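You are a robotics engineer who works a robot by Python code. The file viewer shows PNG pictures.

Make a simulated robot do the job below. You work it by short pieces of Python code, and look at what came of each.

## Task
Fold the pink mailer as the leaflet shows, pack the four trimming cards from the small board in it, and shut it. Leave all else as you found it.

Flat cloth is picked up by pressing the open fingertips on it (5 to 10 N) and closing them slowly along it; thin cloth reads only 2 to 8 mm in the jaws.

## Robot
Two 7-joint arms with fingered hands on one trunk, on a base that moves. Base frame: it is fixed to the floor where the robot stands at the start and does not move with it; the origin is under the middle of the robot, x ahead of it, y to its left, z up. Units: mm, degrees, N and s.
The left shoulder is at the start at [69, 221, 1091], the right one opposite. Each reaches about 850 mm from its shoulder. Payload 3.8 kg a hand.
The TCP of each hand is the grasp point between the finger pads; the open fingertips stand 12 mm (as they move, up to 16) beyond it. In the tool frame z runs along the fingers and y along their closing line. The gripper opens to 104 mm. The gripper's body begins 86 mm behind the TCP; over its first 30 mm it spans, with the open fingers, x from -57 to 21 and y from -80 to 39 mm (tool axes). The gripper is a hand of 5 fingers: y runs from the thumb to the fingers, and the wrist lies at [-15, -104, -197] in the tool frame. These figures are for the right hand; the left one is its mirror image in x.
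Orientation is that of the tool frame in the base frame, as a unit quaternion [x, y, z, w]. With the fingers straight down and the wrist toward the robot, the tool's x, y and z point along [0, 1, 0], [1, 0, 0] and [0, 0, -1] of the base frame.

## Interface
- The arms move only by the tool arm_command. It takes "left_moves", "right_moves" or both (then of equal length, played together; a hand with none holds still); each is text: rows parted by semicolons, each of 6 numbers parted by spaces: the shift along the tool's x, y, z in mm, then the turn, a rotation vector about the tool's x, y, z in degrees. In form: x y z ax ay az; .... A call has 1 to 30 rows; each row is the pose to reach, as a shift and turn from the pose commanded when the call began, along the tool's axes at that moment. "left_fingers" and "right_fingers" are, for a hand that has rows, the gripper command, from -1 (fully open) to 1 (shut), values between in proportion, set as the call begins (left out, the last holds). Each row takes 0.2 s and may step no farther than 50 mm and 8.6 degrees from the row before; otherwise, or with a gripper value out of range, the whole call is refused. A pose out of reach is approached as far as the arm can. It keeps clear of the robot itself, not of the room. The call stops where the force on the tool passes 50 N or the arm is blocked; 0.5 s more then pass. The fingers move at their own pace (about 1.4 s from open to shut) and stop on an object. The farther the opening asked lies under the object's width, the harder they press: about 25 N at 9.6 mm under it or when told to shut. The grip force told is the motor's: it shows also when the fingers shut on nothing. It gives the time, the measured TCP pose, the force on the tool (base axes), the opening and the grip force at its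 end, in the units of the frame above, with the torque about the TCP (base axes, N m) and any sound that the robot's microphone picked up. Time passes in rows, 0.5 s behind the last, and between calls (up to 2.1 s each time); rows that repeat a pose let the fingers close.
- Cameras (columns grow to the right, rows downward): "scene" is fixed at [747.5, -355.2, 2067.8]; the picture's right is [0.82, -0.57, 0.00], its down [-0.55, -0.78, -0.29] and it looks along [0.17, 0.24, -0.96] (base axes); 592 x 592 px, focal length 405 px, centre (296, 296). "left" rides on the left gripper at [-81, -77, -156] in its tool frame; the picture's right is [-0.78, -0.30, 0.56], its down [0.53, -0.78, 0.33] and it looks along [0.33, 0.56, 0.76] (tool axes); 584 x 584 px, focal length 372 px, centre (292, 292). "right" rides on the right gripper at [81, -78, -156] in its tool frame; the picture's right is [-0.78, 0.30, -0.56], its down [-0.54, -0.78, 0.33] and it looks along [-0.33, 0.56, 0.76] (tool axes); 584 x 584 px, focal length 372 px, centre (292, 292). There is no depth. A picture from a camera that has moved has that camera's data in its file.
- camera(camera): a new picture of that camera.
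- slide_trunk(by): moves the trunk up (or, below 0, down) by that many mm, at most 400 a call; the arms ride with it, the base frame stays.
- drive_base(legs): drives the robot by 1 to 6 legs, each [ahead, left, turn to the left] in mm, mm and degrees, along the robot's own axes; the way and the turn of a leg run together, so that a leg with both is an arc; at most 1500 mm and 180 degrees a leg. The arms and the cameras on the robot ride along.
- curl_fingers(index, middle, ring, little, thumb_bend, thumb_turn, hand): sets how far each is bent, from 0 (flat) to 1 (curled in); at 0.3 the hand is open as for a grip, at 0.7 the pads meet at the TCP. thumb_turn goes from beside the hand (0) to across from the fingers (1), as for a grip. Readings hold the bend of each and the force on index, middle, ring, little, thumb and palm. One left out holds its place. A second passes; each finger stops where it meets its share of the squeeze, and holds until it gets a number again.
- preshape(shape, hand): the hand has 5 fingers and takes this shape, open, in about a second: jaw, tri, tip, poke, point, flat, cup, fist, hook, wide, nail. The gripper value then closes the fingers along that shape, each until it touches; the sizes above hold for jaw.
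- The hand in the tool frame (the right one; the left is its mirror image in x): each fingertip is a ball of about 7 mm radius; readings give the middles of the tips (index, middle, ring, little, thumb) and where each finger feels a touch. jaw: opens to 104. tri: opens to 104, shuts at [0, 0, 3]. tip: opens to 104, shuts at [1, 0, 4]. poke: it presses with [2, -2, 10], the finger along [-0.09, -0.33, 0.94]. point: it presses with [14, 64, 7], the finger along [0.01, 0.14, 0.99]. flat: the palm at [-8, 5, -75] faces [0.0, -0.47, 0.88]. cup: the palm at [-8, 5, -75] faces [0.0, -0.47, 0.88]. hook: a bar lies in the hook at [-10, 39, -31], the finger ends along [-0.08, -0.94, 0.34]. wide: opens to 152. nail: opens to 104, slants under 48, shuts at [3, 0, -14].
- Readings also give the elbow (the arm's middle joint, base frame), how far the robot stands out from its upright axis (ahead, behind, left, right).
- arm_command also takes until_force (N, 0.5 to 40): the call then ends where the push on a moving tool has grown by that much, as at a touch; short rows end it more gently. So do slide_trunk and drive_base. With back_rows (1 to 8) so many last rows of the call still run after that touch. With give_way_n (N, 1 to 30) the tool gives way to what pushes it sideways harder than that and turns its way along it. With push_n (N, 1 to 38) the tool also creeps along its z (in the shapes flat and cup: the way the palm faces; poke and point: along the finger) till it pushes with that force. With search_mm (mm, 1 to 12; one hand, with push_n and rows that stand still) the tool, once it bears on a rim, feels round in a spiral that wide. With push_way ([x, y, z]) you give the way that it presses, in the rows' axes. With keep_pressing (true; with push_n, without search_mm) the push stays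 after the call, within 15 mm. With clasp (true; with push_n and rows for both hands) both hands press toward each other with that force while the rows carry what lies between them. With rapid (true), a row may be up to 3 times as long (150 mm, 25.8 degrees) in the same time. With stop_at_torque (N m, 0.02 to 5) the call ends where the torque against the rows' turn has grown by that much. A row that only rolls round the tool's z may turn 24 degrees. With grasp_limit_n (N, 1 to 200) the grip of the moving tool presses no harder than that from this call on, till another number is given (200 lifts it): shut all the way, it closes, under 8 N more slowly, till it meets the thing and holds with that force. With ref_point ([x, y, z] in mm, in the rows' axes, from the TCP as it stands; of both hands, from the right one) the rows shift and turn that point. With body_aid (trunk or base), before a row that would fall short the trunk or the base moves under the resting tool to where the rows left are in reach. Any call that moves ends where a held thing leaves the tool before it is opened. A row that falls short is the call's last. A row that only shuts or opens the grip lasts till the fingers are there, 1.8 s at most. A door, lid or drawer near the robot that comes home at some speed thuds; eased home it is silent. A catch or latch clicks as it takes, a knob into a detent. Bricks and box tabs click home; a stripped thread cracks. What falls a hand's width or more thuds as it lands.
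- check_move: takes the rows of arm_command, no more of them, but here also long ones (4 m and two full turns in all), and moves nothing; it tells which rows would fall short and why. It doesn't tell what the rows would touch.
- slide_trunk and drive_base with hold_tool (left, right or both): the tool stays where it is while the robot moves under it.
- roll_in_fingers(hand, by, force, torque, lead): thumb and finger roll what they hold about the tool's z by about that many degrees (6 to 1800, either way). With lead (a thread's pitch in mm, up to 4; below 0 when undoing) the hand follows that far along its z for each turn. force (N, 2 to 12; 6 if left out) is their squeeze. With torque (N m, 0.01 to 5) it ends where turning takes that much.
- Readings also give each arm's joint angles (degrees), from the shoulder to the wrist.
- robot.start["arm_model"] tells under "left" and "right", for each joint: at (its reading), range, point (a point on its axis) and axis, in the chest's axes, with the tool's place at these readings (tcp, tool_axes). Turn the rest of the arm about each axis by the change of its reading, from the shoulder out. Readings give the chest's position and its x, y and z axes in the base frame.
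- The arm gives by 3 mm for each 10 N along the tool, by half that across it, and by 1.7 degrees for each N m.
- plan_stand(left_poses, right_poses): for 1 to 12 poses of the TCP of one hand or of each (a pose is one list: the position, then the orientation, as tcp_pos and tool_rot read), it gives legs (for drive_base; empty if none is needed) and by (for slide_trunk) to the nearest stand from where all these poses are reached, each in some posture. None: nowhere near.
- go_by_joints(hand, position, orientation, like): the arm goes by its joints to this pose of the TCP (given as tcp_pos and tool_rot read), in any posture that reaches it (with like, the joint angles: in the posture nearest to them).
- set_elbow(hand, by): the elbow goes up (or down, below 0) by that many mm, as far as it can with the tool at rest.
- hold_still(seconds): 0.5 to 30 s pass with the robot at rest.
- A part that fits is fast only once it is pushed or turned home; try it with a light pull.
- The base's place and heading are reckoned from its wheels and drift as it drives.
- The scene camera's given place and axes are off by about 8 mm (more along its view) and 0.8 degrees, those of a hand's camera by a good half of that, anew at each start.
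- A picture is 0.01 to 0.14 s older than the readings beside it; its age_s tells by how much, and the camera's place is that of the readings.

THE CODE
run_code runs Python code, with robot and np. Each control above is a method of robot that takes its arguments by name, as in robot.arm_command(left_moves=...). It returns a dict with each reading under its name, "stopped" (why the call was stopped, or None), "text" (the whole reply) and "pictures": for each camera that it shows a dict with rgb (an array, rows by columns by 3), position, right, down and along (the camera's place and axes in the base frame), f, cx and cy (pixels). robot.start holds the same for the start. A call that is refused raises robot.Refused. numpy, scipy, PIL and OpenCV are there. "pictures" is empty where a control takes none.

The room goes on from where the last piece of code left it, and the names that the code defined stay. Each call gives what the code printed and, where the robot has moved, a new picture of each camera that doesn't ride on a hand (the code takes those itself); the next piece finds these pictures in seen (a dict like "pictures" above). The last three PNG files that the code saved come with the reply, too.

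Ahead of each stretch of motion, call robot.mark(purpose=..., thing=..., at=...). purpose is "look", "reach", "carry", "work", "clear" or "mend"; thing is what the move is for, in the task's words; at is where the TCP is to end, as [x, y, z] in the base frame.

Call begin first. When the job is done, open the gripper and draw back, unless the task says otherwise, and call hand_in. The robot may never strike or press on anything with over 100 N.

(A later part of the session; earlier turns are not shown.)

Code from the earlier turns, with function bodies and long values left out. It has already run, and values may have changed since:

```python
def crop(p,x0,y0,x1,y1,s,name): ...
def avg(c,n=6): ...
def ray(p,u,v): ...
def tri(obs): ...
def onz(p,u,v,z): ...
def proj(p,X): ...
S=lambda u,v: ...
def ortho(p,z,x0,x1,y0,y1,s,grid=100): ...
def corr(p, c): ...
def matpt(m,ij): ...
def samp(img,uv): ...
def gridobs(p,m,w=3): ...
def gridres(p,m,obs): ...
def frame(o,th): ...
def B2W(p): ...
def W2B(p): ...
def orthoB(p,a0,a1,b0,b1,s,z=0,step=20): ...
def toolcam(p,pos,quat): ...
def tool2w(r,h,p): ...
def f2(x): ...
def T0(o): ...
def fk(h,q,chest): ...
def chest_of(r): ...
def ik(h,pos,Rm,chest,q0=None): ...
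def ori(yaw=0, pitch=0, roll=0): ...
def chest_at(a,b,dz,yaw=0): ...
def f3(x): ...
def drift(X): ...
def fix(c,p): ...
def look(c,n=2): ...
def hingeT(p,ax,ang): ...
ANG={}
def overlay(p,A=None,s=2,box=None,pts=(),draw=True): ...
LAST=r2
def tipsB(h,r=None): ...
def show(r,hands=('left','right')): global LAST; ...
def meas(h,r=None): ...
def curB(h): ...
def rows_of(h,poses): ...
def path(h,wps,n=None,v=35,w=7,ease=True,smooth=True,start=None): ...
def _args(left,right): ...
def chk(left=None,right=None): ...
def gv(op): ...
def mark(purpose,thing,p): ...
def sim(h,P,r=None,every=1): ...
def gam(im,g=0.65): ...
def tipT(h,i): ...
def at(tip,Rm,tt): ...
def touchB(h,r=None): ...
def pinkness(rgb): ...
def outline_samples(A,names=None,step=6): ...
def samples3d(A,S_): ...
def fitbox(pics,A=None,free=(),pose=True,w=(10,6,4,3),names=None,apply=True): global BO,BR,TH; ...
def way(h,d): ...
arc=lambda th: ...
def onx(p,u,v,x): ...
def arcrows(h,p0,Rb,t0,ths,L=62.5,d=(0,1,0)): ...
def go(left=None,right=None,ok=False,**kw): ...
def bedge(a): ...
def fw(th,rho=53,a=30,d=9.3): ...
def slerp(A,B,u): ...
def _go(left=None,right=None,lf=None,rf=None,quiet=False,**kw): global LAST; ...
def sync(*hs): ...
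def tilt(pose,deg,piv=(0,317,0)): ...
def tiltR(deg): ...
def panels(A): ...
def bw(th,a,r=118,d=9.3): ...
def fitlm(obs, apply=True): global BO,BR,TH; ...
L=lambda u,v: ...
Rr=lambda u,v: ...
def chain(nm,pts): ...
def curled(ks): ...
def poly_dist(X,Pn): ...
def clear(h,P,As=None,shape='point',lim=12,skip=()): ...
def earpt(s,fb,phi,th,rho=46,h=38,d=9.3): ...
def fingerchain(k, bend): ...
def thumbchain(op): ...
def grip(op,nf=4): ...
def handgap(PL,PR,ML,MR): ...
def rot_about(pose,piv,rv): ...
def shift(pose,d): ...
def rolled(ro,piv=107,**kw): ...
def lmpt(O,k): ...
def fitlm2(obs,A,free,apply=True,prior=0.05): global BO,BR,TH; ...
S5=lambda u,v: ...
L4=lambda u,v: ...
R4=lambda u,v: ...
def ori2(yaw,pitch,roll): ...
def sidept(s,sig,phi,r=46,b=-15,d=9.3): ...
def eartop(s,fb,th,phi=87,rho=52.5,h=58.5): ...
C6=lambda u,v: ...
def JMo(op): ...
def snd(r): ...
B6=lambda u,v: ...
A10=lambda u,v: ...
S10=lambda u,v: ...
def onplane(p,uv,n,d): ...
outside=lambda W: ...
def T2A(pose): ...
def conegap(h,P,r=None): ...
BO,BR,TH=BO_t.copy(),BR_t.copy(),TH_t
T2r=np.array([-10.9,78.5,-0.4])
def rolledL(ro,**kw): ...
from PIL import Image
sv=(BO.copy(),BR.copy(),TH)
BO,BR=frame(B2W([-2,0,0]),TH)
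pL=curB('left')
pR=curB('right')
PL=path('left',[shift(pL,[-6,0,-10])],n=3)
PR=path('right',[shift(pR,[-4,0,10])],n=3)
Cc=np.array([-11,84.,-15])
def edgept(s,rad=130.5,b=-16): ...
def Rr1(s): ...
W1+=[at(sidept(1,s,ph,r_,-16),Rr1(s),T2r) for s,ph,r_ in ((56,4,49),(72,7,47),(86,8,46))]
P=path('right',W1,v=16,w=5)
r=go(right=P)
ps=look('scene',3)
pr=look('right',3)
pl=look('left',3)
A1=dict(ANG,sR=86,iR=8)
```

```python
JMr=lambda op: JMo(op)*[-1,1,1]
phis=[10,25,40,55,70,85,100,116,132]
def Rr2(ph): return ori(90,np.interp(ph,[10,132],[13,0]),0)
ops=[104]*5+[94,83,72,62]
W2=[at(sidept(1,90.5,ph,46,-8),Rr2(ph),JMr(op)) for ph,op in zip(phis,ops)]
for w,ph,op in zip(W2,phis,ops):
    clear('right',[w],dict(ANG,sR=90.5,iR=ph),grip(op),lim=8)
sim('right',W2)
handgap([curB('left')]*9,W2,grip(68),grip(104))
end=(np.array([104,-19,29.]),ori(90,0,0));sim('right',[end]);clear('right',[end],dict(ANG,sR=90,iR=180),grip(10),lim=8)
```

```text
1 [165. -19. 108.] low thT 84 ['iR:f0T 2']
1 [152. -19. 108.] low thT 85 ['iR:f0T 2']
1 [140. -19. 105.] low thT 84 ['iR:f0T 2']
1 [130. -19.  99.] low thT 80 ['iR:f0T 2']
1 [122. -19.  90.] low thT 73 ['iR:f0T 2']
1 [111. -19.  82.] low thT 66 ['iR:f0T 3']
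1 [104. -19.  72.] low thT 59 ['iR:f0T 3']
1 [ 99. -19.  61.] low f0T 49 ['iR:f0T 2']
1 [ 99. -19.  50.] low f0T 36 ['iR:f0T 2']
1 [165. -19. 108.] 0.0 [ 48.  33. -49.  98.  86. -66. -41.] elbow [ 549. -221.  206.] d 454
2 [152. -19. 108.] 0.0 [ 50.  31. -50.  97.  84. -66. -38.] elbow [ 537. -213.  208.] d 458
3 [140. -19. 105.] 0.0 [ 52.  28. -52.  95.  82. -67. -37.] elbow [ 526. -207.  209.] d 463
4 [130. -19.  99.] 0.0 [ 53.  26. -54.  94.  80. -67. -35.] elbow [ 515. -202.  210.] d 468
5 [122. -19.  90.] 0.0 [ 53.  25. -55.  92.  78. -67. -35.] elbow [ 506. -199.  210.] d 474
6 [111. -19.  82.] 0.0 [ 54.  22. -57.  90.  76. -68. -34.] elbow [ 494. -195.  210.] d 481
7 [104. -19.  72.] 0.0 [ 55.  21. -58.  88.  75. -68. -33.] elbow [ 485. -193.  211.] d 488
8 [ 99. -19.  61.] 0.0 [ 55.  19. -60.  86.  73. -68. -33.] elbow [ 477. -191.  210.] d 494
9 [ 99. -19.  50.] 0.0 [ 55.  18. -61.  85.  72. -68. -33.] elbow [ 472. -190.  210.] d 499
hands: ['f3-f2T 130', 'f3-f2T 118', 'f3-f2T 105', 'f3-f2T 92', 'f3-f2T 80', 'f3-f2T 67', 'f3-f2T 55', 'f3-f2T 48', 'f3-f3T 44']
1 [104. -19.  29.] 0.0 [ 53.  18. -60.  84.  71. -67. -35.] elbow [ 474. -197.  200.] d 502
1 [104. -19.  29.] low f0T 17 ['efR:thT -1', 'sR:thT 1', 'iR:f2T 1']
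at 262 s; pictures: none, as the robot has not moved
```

```python
mark('work','right inner wall of the pink mailer',end[0])
r=robot.preshape(shape='jaw',hand='right');LAST=r
print(r['right_fingertips'],r['right_bend'])
P=path('right',W2[:5],v=14,w=5);print(len(P))
r=go(right=P,grasp_limit_n=200)
show(r);print(touchB('left'),touchB('right'),tipsB('right').round(1),r['right_bend'])
ps=look('scene',3);pr=look('right',3);pl=look('left',3)
A1=dict(ANG,sR=90.5,iR=70)
Image.fromarray(overlay(ps,A1,s=8,box=(70,200,280,380))).save('a.png')
Image.fromarray(np.hstack([overlay(pl,A1,s=1.6),overlay(pr,A1,s=1.6)])).save('h.png')
```

```text
[[6.8, 58.9, 2.8], [-10.8, 58.9, 3.9], [-28.1, 63.0, -0.4], [-43.8, 59.4, -19.7], [6.1, -55.4, 3.2]] [0.3, 0.3, 0.27, 0.28, 0.33, 0.93]
8
t 265.4 stopped: None
  > right joints allow a turn about the tool's z of: [120.0, -140.0]
  > left_touch: [[-8.5, 44.2, 10.8], [7.8, 37.9, 10.7], -, -, [-0.6, -37.2, -46.1]]
  > right_touch: [-, [-9.8, 63.7, 12.5], -, -, -]
 right: tcp [122.4 -18.5  89.2] ypr [89.9  6.8  0.2] F [ 1.4 -0.7  1.8] open 103.3 ff [0.0, 1.8, 0.0, 0.0, 0.0, 0.0] elbow [ 504. -197.  209.] q [ 53.  24. -55.  92.  78. -68. -35.]
t 265.4 stopped: None
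  > right joints allow a turn about the tool's z of: [120.0, -140.0]
  > left_touch: [[-8.5, 44.2, 10.8], [7.8, 37.9, 10.7], -, -, [-0.6, -37.2, -46.1]]
  > right_touch: [-, [-9.8, 63.7, 12.5], -, -, -]
 left: tcp [-75.2 -11.6  13.8] ypr [-93.9  -3.3   0.3] F [-2.7 -0.5 18.6] open 68.4 ff [12.5, 5.2, 0.0, 0.0, 1.4, 0.0] elbow [-212. -316.  221.] q [ 47.  43. -43.  74.  90. -87. -82.]
 right: tcp [122.4 -18.5  89.2] ypr [89.9  6.8  0.2] F [ 1.4 -0.7  1.8] open 103.3 ff [0.0, 1.8, 0.0, 0.0, 0.0, 0.0] elbow [ 504. -197.  209.] q [ 53.  24. -55.  92.  78. -68. -35.]
[[-32.3, -22.9, 0.4], [-37.5, -6.3, 1.0], None, None, [-109.6, -10.1, 62.0]] [None, [57.7, -8.6, 84.3], None, None, None] [[ 65.6 -24.4  93.3]
 [ 61.9  -6.7  92.3]
 [ 64.1   9.   96.1]
 [ 69.   25.5 114.3]
 [181.1 -18.2  80. ]] [0.31, 0.29, 0.3, 0.31, 0.3, 0.97]
at 265 s; pictures: scene, a.png, h.png
```

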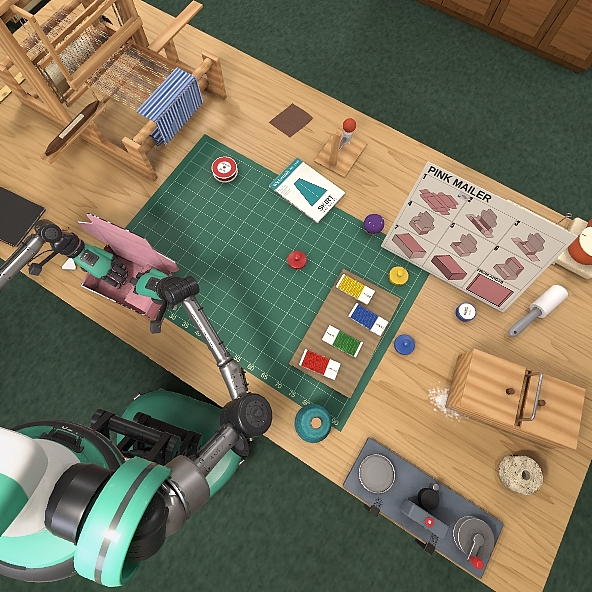

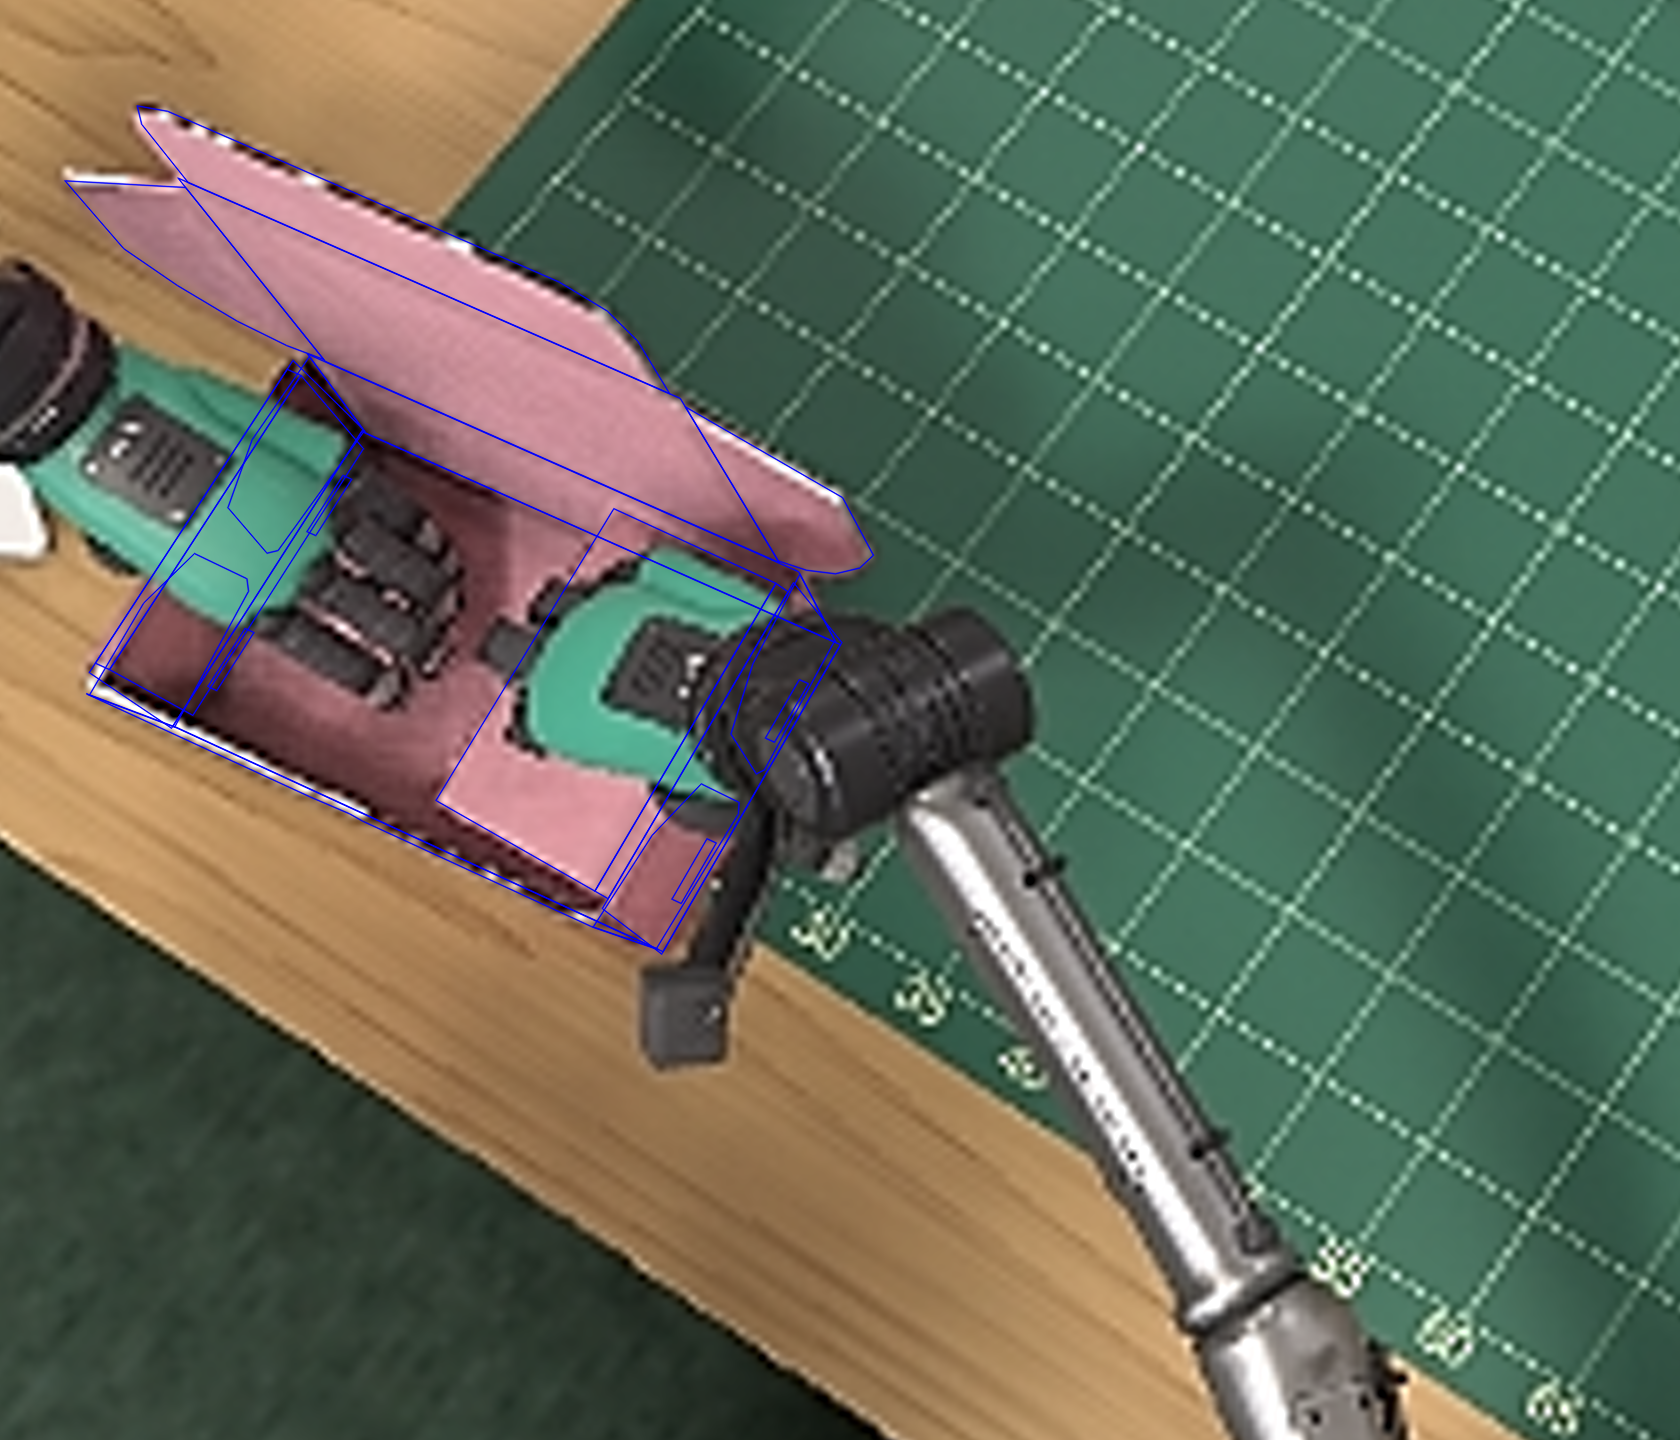

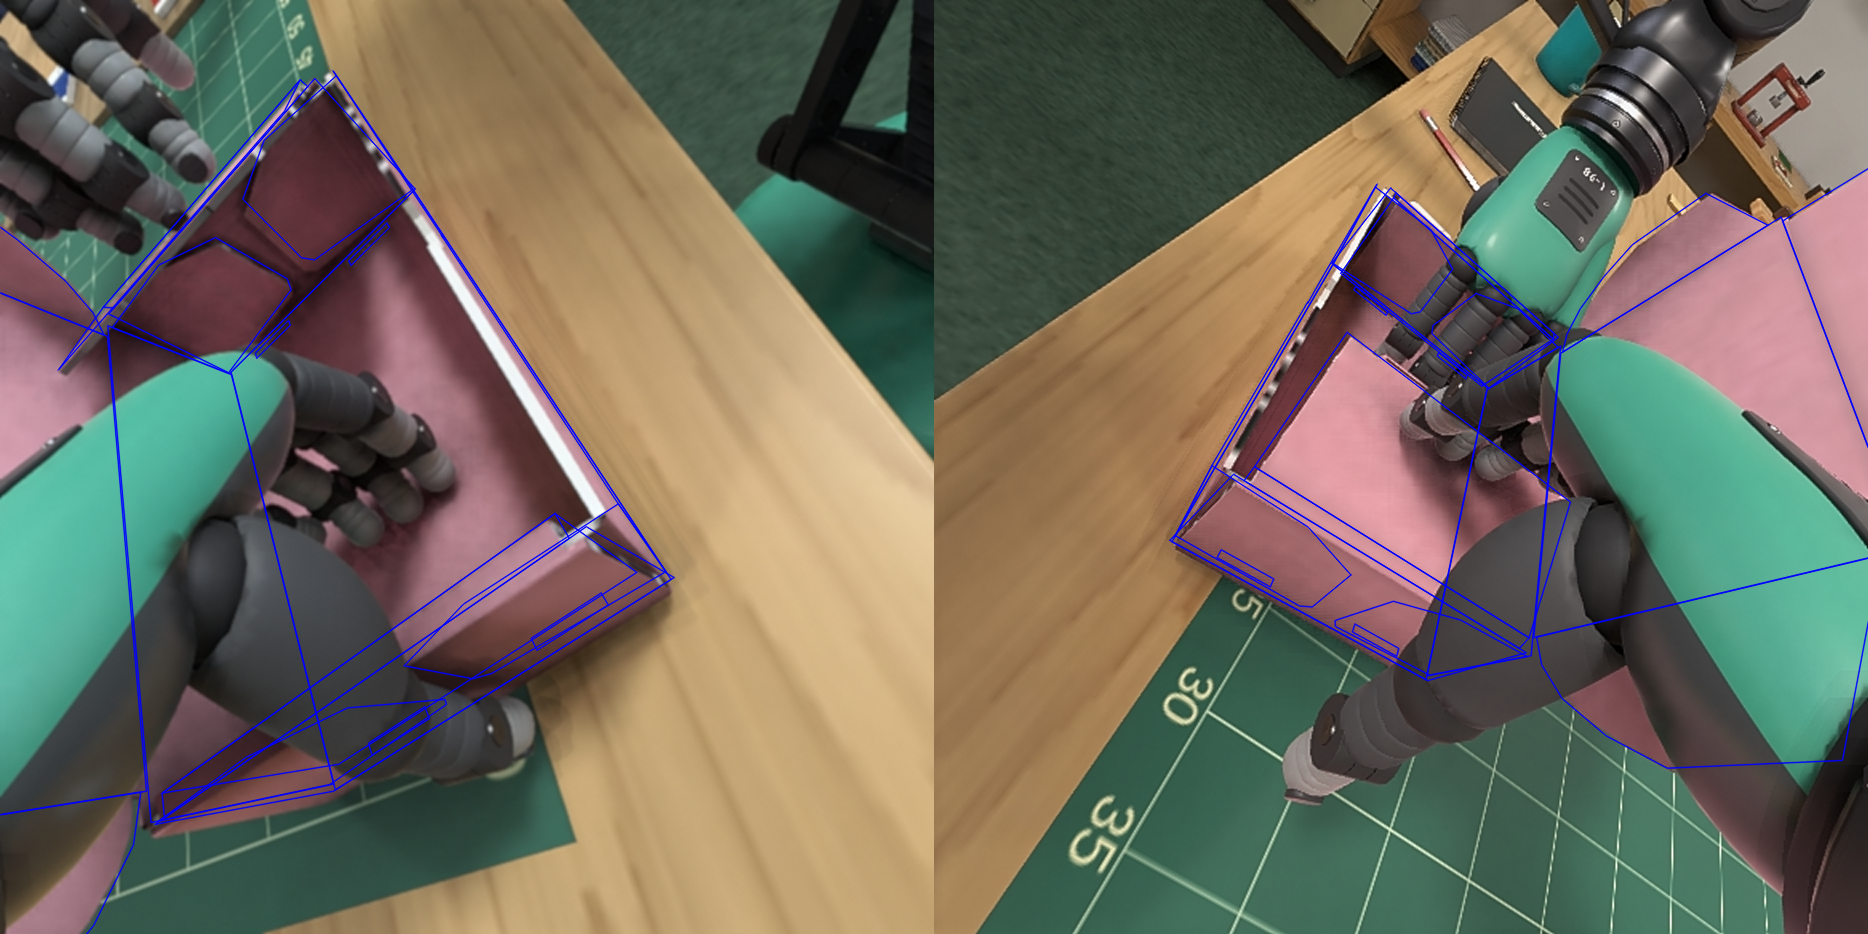

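```python
W2b=[at(sidept(1,90.5,ph,46,-8),Rr2(ph),JMr(op)) for ph,op in ((85,88),(100,72),(116,63),(132,62))]
P=path('right',W2b,n=6)
r=go(right=P,rf=gv(62))
show(r);print(touchB('left'),touchB('right'),tipsB('right').round(1),r['right_bend'])
ps=look('scene',3);pr=look('right',3);pl=look('left',3)
A1=dict(ANG,sR=90.5,iR=132)
Image.fromarray(np.hstack([overlay(pl,A1,s=1.6),overlay(pr,A1,s=1.6)])).save('h.png')
```

```text
t 267.1 stopped: None
  > right joints allow a turn about the tool's z of: [130.0, -70.0]
  > left_touch: [[-9.1, 44.7, 10.8], [8.5, 37.6, 10.3], -, -, [-2.2, -37.5, -46.4]]
  > right_touch: [-, [-11.8, 38.1, 12.2], -, -, -]
 right: tcp [ 99.  -18.7  49.1] ypr [90.  -0.2  0.2] F [ 0.1 -0.9  2.4] open 60.8 ff [0.0, 1.9, 0.0, 0.1, 0.1, 0.0] elbow [ 471. -191.  208.] q [ 55.  18. -60.  84.  72. -68. -33.]
t 267.1 stopped: None
  > right joints allow a turn about the tool's z of: [130.0, -70.0]
  > left_touch: [[-9.1, 44.7, 10.8], [8.5, 37.6, 10.3], -, -, [-2.2, -37.5, -46.4]]
  > right_touch: [-, [-11.8, 38.1, 12.2], -, -, -]
 left: tcp [-75.3 -11.6  13.7] ypr [-93.9  -3.3   0.4] F [-2.   0.2 19.5] open 68.5 ff [13.3, 5.9, 0.0, 0.0, 1.5, 0.0] elbow [-213. -317.  223.] q [ 47.  43. -43.  74.  90. -87. -83.]
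 right: tcp [ 99.  -18.7  49.1] ypr [90.  -0.2  0.2] F [ 0.1 -0.9  2.4] open 60.8 ff [0.0, 1.9, 0.0, 0.1, 0.1, 0.0] elbow [ 471. -191.  208.] q [ 55.  18. -60.  84.  72. -68. -33.]
[[-32.0, -23.6, 0.3], [-37.9, -5.6, 1.3], None, None, [-110.1, -11.8, 62.2]] [None, [61.0, -6.9, 36.7], None, None, None] [[ 60.7 -24.9  45.6]
 [ 59.6  -8.1  45.2]
 [ 59.9   9.8  48.4]
 [ 58.7  22.9  60.3]
 [136.5 -19.5  46.4]] [0.46, 0.46, 0.46, 0.46, 0.48, 0.99]
at 267 s; pictures: scene, h.png
```

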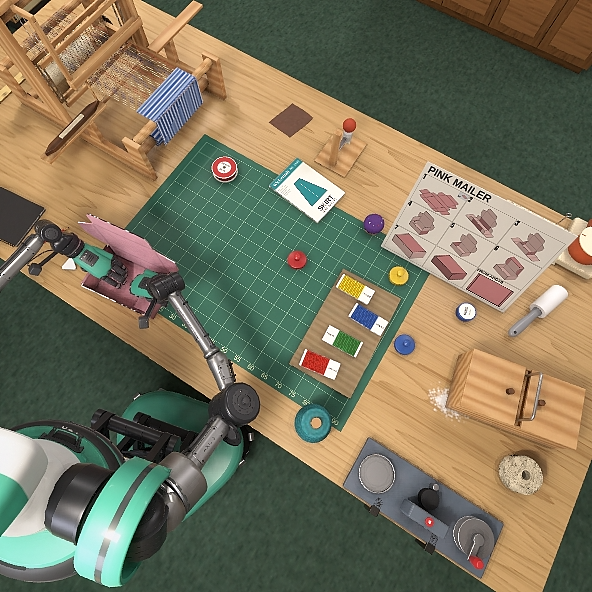

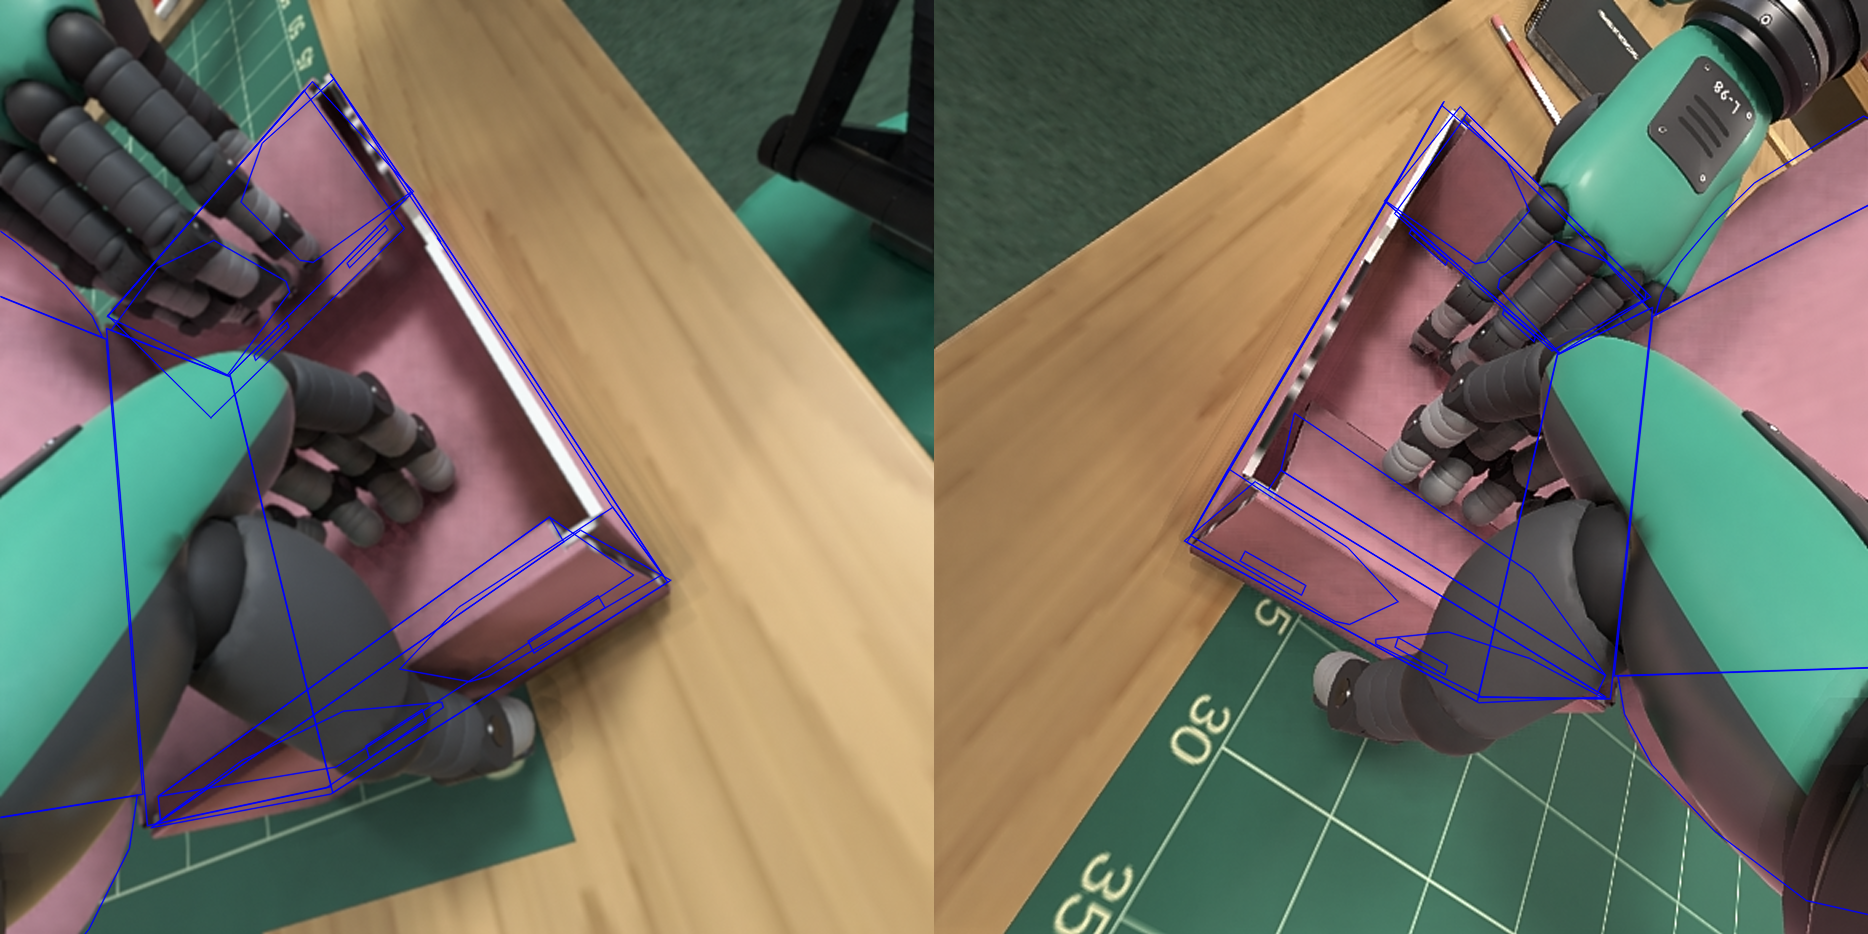

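```python
Re=ori(90,0,0)
P=path('right',[(np.array([104,-19,35.]),Re)],n=3)
P+=path('right',[(np.array([104,-19,28.]),Re)],n=8,start=P[-1],ease=False);P+=[P[-1]]*4
r=go(right=P,rf=1)
show(r);print(snd(r),touchB('left'),touchB('right'),tipsB('right').round(1),r['right_bend'])
ps=look('scene',3);pr=look('right',3);pl=look('left',3)
A1=dict(ANG,sR=90,iR=180)
Image.fromarray(np.hstack([overlay(pl,A1,s=1.6,draw=False),overlay(pr,A1,s=1.6,draw=False)])).save('h.png')
```

```text
t 270.5 stopped: None
  > right joints allow a turn about the tool's z of: [130.0, -70.0]
  > left_mean force: [-1.46, 2.54, 20.28]
  > left_touch: [[-9.3, 45.8, 10.9], [8.5, 38.0, 10.3], -, -, [-1.8, -36.3, -46.3]]
  > right_mean force: [0.05, 0.44, 2.18]
  > right_touch: [[5.7, 31.3, 6.5], [-10.8, 30.8, 7.5], [-27.8, 27.1, 2.3], -, [0.5, -6.3, 1.6]]
 right: tcp [104.  -20.   26.2] ypr [90.  -0.2  0.2] F [2.8 0.4 1. ] open 38.3 ff [1.1, 0.4, 0.3, 0.1, 3.3, 0.1] elbow [ 469. -197.  200.] q [ 53.  18. -61.  83.  72. -67. -35.]
t 270.5 stopped: None
  > right joints allow a turn about the tool's z of: [130.0, -70.0]
  > left_mean force: [-1.46, 2.54, 20.28]
  > left_touch: [[-9.3, 45.8, 10.9], [8.5, 38.0, 10.3], -, -, [-1.8, -36.3, -46.3]]
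  > right_mean force: [0.05, 0.44, 2.18]
  > right_touch: [[5.7, 31.3, 6.5], [-10.8, 30.8, 7.5], [-27.8, 27.1, 2.3], -, [0.5, -6.3, 1.6]]
 left: tcp [-75.3 -11.6  13.7] ypr [-93.9  -3.3   0.4] F [-2.7  0.1 20.3] open 68.5 ff [13.1, 6.1, 0.0, 0.1, 1.6, 0.0] elbow [-213. -317.  223.] q [ 47.  43. -43.  74.  90. -87. -83.]
 right: tcp [104.  -20.   26.2] ypr [90.  -0.2  0.2] F [2.8 0.4 1. ] open 38.3 ff [1.1, 0.4, 0.3, 0.1, 3.3, 0.1] elbow [ 469. -197.  200.] q [ 53.  18. -61.  83.  72. -67. -35.]
[] [[-30.9, -23.9, 0.1], [-37.5, -5.6, 1.3], None, None, [-108.9, -11.5, 62.0]] [[72.7, -25.8, 19.6], [73.2, -9.3, 18.6], [76.9, 7.7, 23.7], None, [110.3, -20.6, 24.6]] [[ 67.2 -26.2  21.3]
 [ 67.7  -9.7  22.3]
 [ 71.1   7.8  26.2]
 [ 69.8  23.   38.3]
 [115.5 -20.2  23.9]] [0.48, 0.47, 0.5, 0.51, 0.66, 1.0]
at 271 s; pictures: scene, h.png
```

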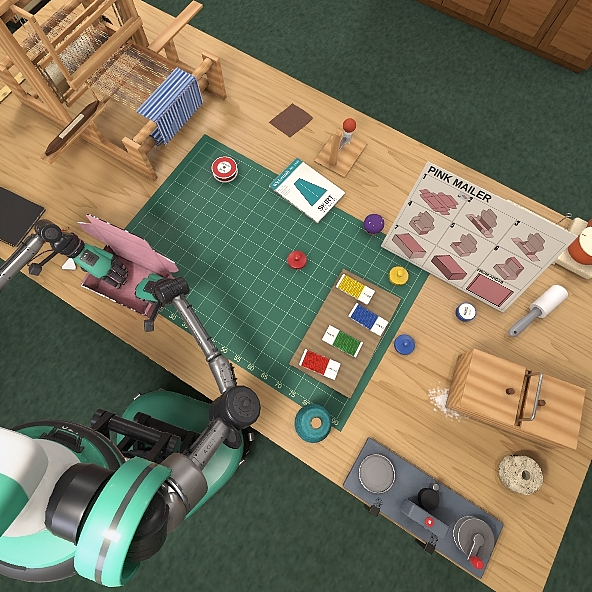

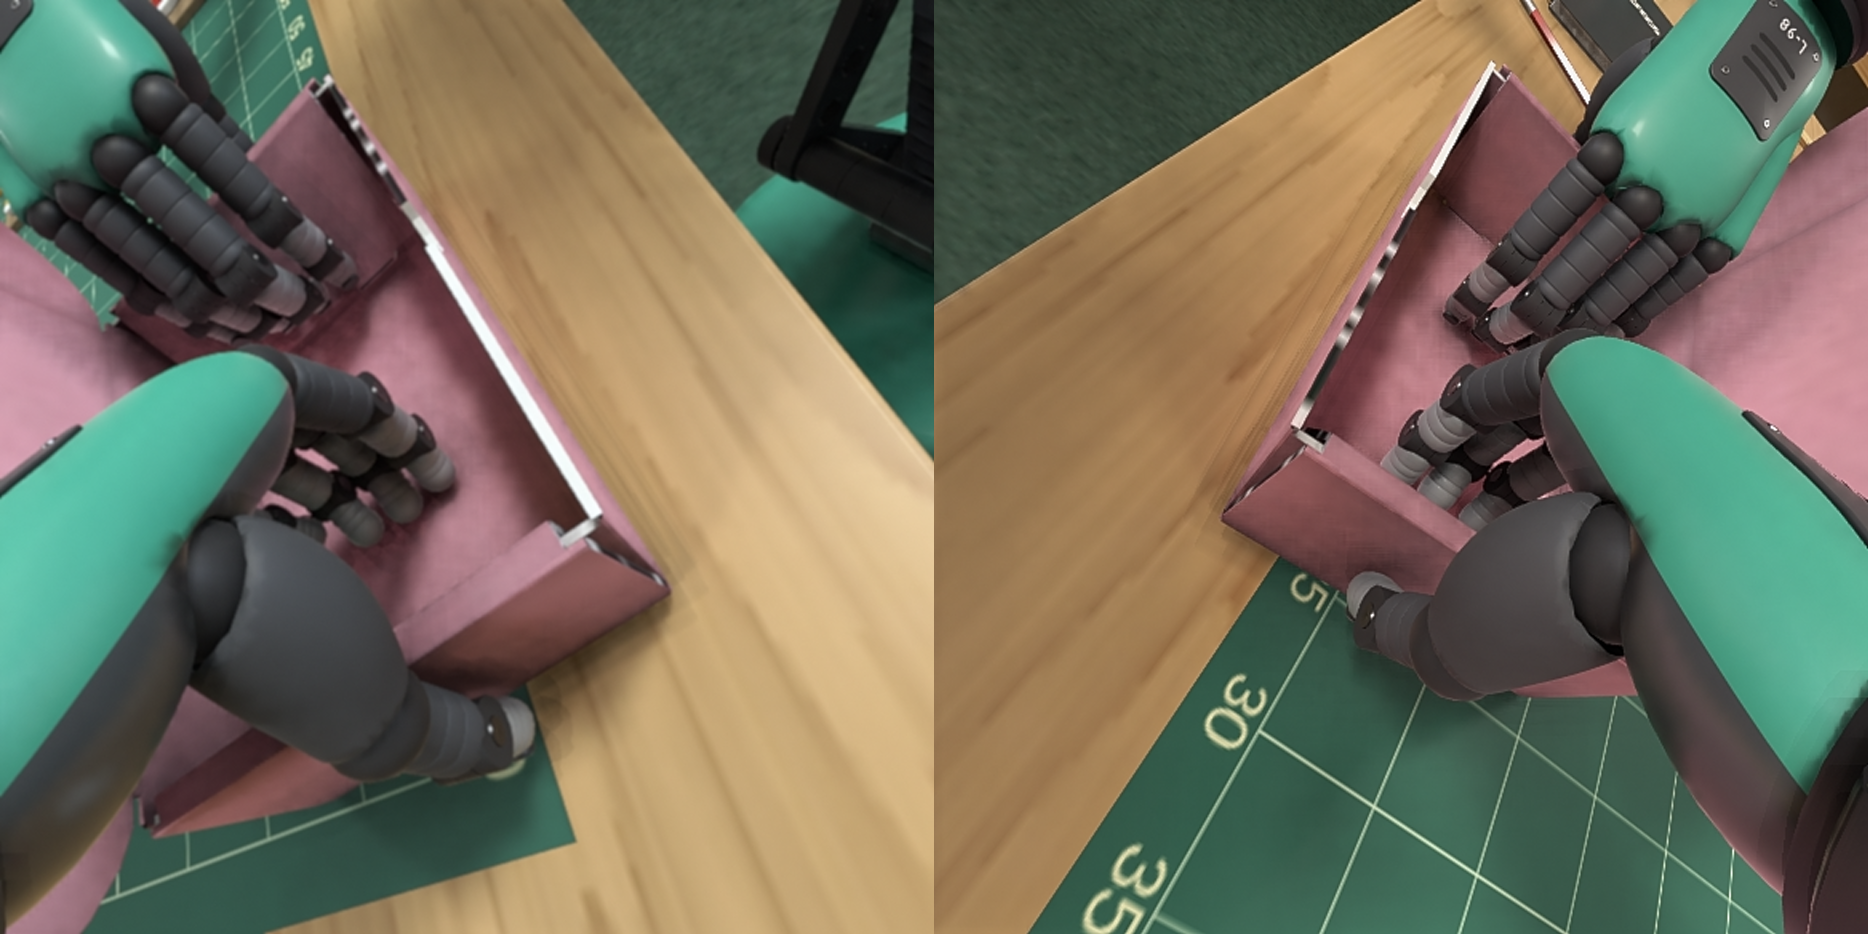

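```python
P=[(np.array([104,-19,28.]),Re)]*6
r=go(right=P,rf=1)
show(r);print(snd(r),touchB('left'),touchB('right'),tipsB('right').round(1),r['right_bend'])
pr=look('right',3);pl=look('left',3)
Image.fromarray(np.hstack([overlay(pl,A1,s=1.6,draw=False),overlay(pr,A1,s=1.6,draw=False)])).save('h.png')
```

```text
t 273.1 stopped: None
  > right joints allow a turn about the tool's z of: [130.0, -70.0]
  > left_mean force: [-1.58, 3.57, 19.67]
  > left_touch: [[-8.8, 44.2, 11.3], [7.9, 36.8, 11.6], -, -, [-1.2, -36.5, -46.6]]
  > right_mean force: [4.07, -9.0, 0.86]
  > right_touch: [[6.2, 20.2, 5.2], [-9.8, 20.8, 3.8], [-28.2, 19.4, 2.4], -, [-0.2, -1.7, 2.1]]
 right: tcp [109.1 -19.6  24.8] ypr [90.  -0.6  0.4] F [10.7 -1.9  0.7] open 24.0 ff [5.9, 2.1, 1.0, 0.0, 20.2, 0.0] elbow [ 475. -199.  202.] q [ 53.  19. -61.  83.  72. -67. -35.]
t 273.1 stopped: None
  > right joints allow a turn about the tool's z of: [130.0, -70.0]
  > left_mean force: [-1.58, 3.57, 19.67]
  > left_touch: [[-8.8, 44.2, 11.3], [7.9, 36.8, 11.6], -, -, [-1.2, -36.5, -46.6]]
  > right_mean force: [4.07, -9.0, 0.86]
  > right_touch: [[6.2, 20.2, 5.2], [-9.8, 20.8, 3.8], [-28.2, 19.4, 2.4], -, [-0.2, -1.7, 2.1]]
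 left: tcp [-74.9 -11.6  13.8] ypr [-93.9  -3.4   0.5] F [-3.8  0.6 20. ] open 68.0 ff [14.0, 4.9, 0.0, 0.1, 1.7, 0.0] elbow [-210. -320.  225.] q [ 47.  43. -43.  74.  90. -87. -83.]
 right: tcp [109.1 -19.6  24.8] ypr [90.  -0.6  0.4] F [10.7 -1.9  0.7] open 24.0 ff [5.9, 2.1, 1.0, 0.0, 20.2, 0.0] elbow [ 475. -199.  202.] q [ 53.  19. -61.  83.  72. -67. -35.]
[] [[-32.1, -23.3, -0.2], [-38.3, -6.1, 0.1], None, None, [-108.5, -10.9, 62.5]] [[89.0, -25.8, 19.4], [88.4, -9.8, 20.7], [89.8, 8.6, 22.0], None, [110.9, -19.4, 22.7]] [[ 82.3 -25.7  20.6]
 [ 83.3  -9.5  22. ]
 [ 84.1   8.   24.3]
 [ 74.3  23.5  35.9]
 [114.9 -19.6  22.6]] [0.56, 0.56, 0.56, 0.5, 0.7, 1.0]
at 273 s; pictures: scene, h.png
```

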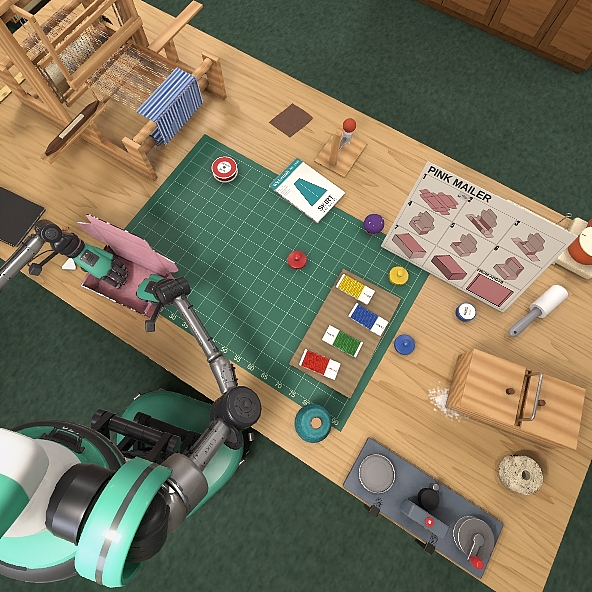

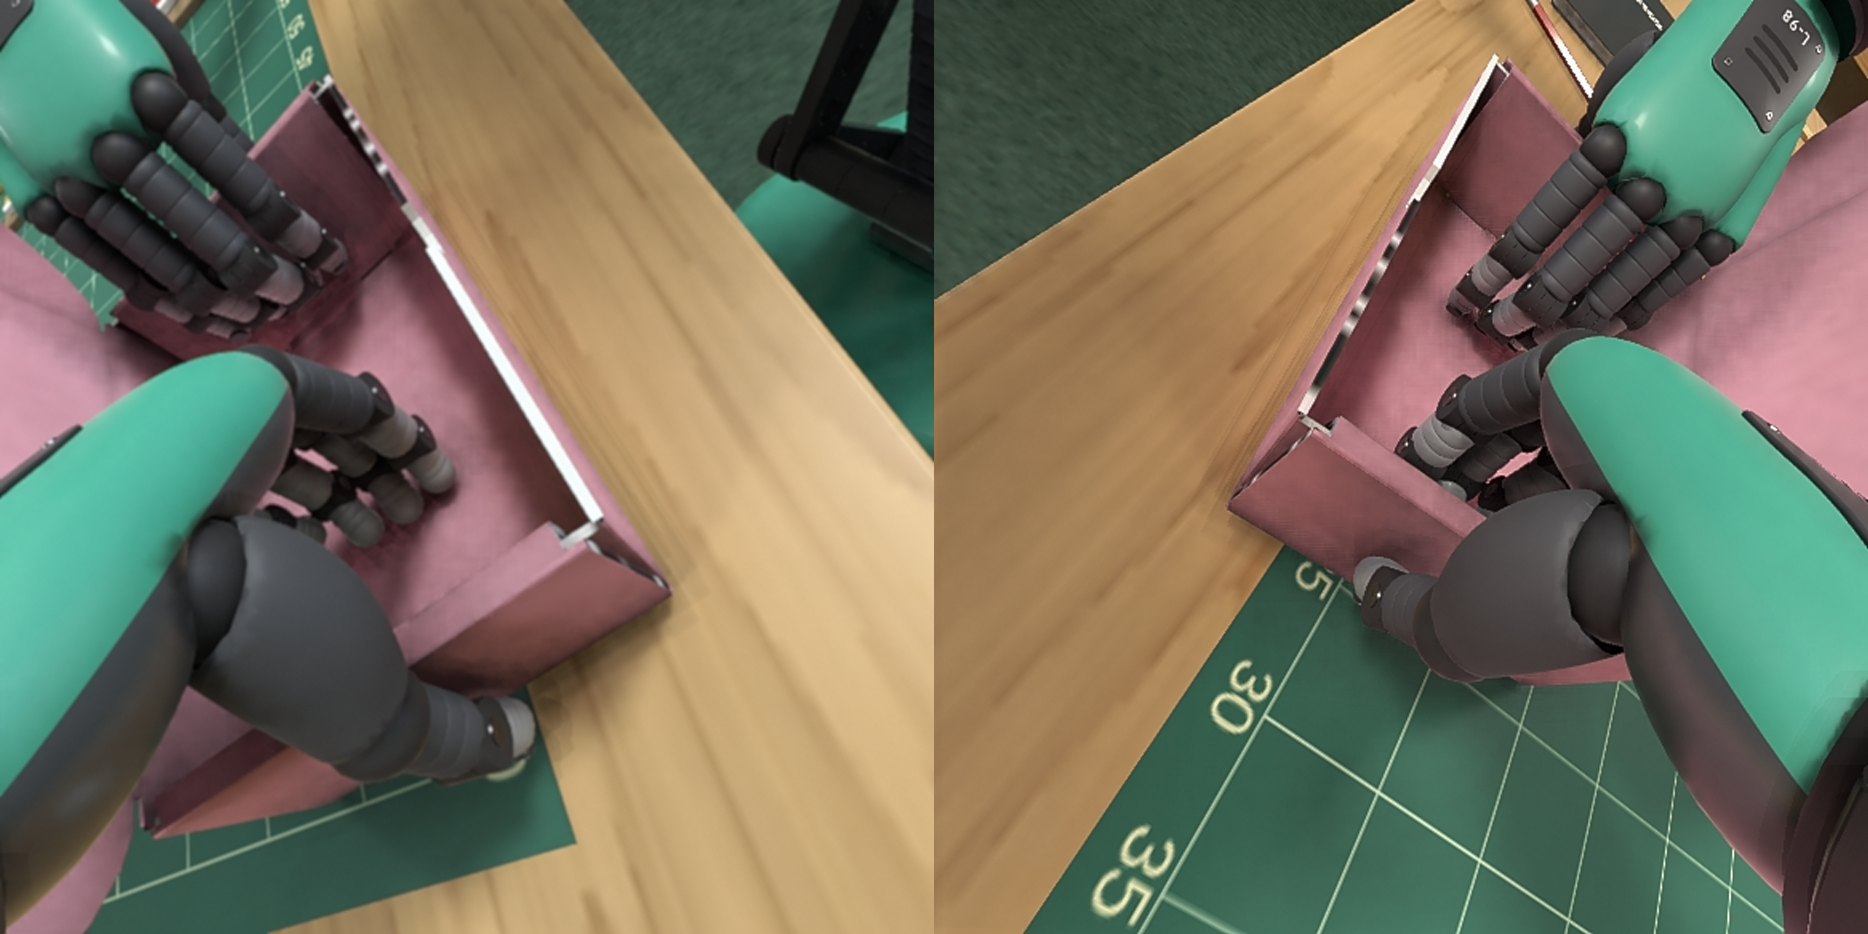

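```python
P=path('right',[(np.array([112,-19,30.]),Re)],n=4);P+=[P[-1]]*3
r=go(right=P)
show(r);print(snd(r),touchB('left'),touchB('right'),tipsB('right').round(1),r['right_bend'])
pr=look('right',3);pl=look('left',3)
Image.fromarray(np.hstack([overlay(pl,A1,s=1.6,draw=False),overlay(pr,A1,s=1.6,draw=False)])).save('h.png')
```

```text
t 275.7 stopped: None
  > right joints allow a turn about the tool's z of: [130.0, -80.0]
  > left_mean force: [-1.98, 2.86, 19.75]
  > left_touch: [[-9.2, 44.1, 10.8], [7.7, 37.6, 11.4], -, -, [-1.6, -37.4, -46.2]]
  > right_mean force: [2.89, -6.77, -2.68]
  > right_touch: [[4.7, 15.0, 2.7], [-11.2, 14.5, 2.6], [-27.8, 15.4, 0.2], -, [0.0, 5.6, 1.3]]
 right: tcp [115.3 -18.9  25.6] ypr [90.  -0.6  0.5] F [ 6.  -1.2 -2.4] open 13.5 ff [7.2, 2.8, 1.7, 0.0, 18.3, 0.0] elbow [ 482. -197.  204.] q [ 54.  20. -62.  84.  73. -66. -35.]
t 275.7 stopped: None
  > right joints allow a turn about the tool's z of: [130.0, -80.0]
  > left_mean force: [-1.98, 2.86, 19.75]
  > left_touch: [[-9.2, 44.1, 10.8], [7.7, 37.6, 11.4], -, -, [-1.6, -37.4, -46.2]]
  > right_mean force: [2.89, -6.77, -2.68]
  > right_touch: [[4.7, 15.0, 2.7], [-11.2, 14.5, 2.6], [-27.8, 15.4, 0.2], -, [0.0, 5.6, 1.3]]
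 left: tcp [-75.  -11.5  13.8] ypr [-93.9  -3.3   0.4] F [-3.5 -0.2 20.4] open 68.1 ff [13.7, 5.6, 0.0, 0.1, 1.4, 0.0] elbow [-210. -316.  222.] q [ 47.  43. -43.  74.  90. -87. -83.]
 right: tcp [115.3 -18.9  25.6] ypr [90.  -0.6  0.5] F [ 6.  -1.2 -2.4] open 13.5 ff [7.2, 2.8, 1.7, 0.0, 18.3, 0.0] elbow [ 482. -197.  204.] q [ 54.  20. -62.  84.  73. -66. -35.]
[] [[-32.3, -23.6, 0.4], [-37.7, -6.3, 0.3], None, None, [-109.7, -11.1, 62.1]] [[100.3, -23.6, 22.8], [100.8, -7.7, 22.8], [99.9, 8.9, 25.0], None, [109.7, -18.9, 24.2]] [[ 96.7 -24.6  22.9]
 [ 94.9  -8.   22.6]
 [ 95.6   9.2  25.5]
 [ 80.5  24.2  36.7]
 [114.4 -19.1  24.6]] [0.61, 0.61, 0.61, 0.5, 0.73, 1.0]
at 276 s; pictures: scene, h.png
```

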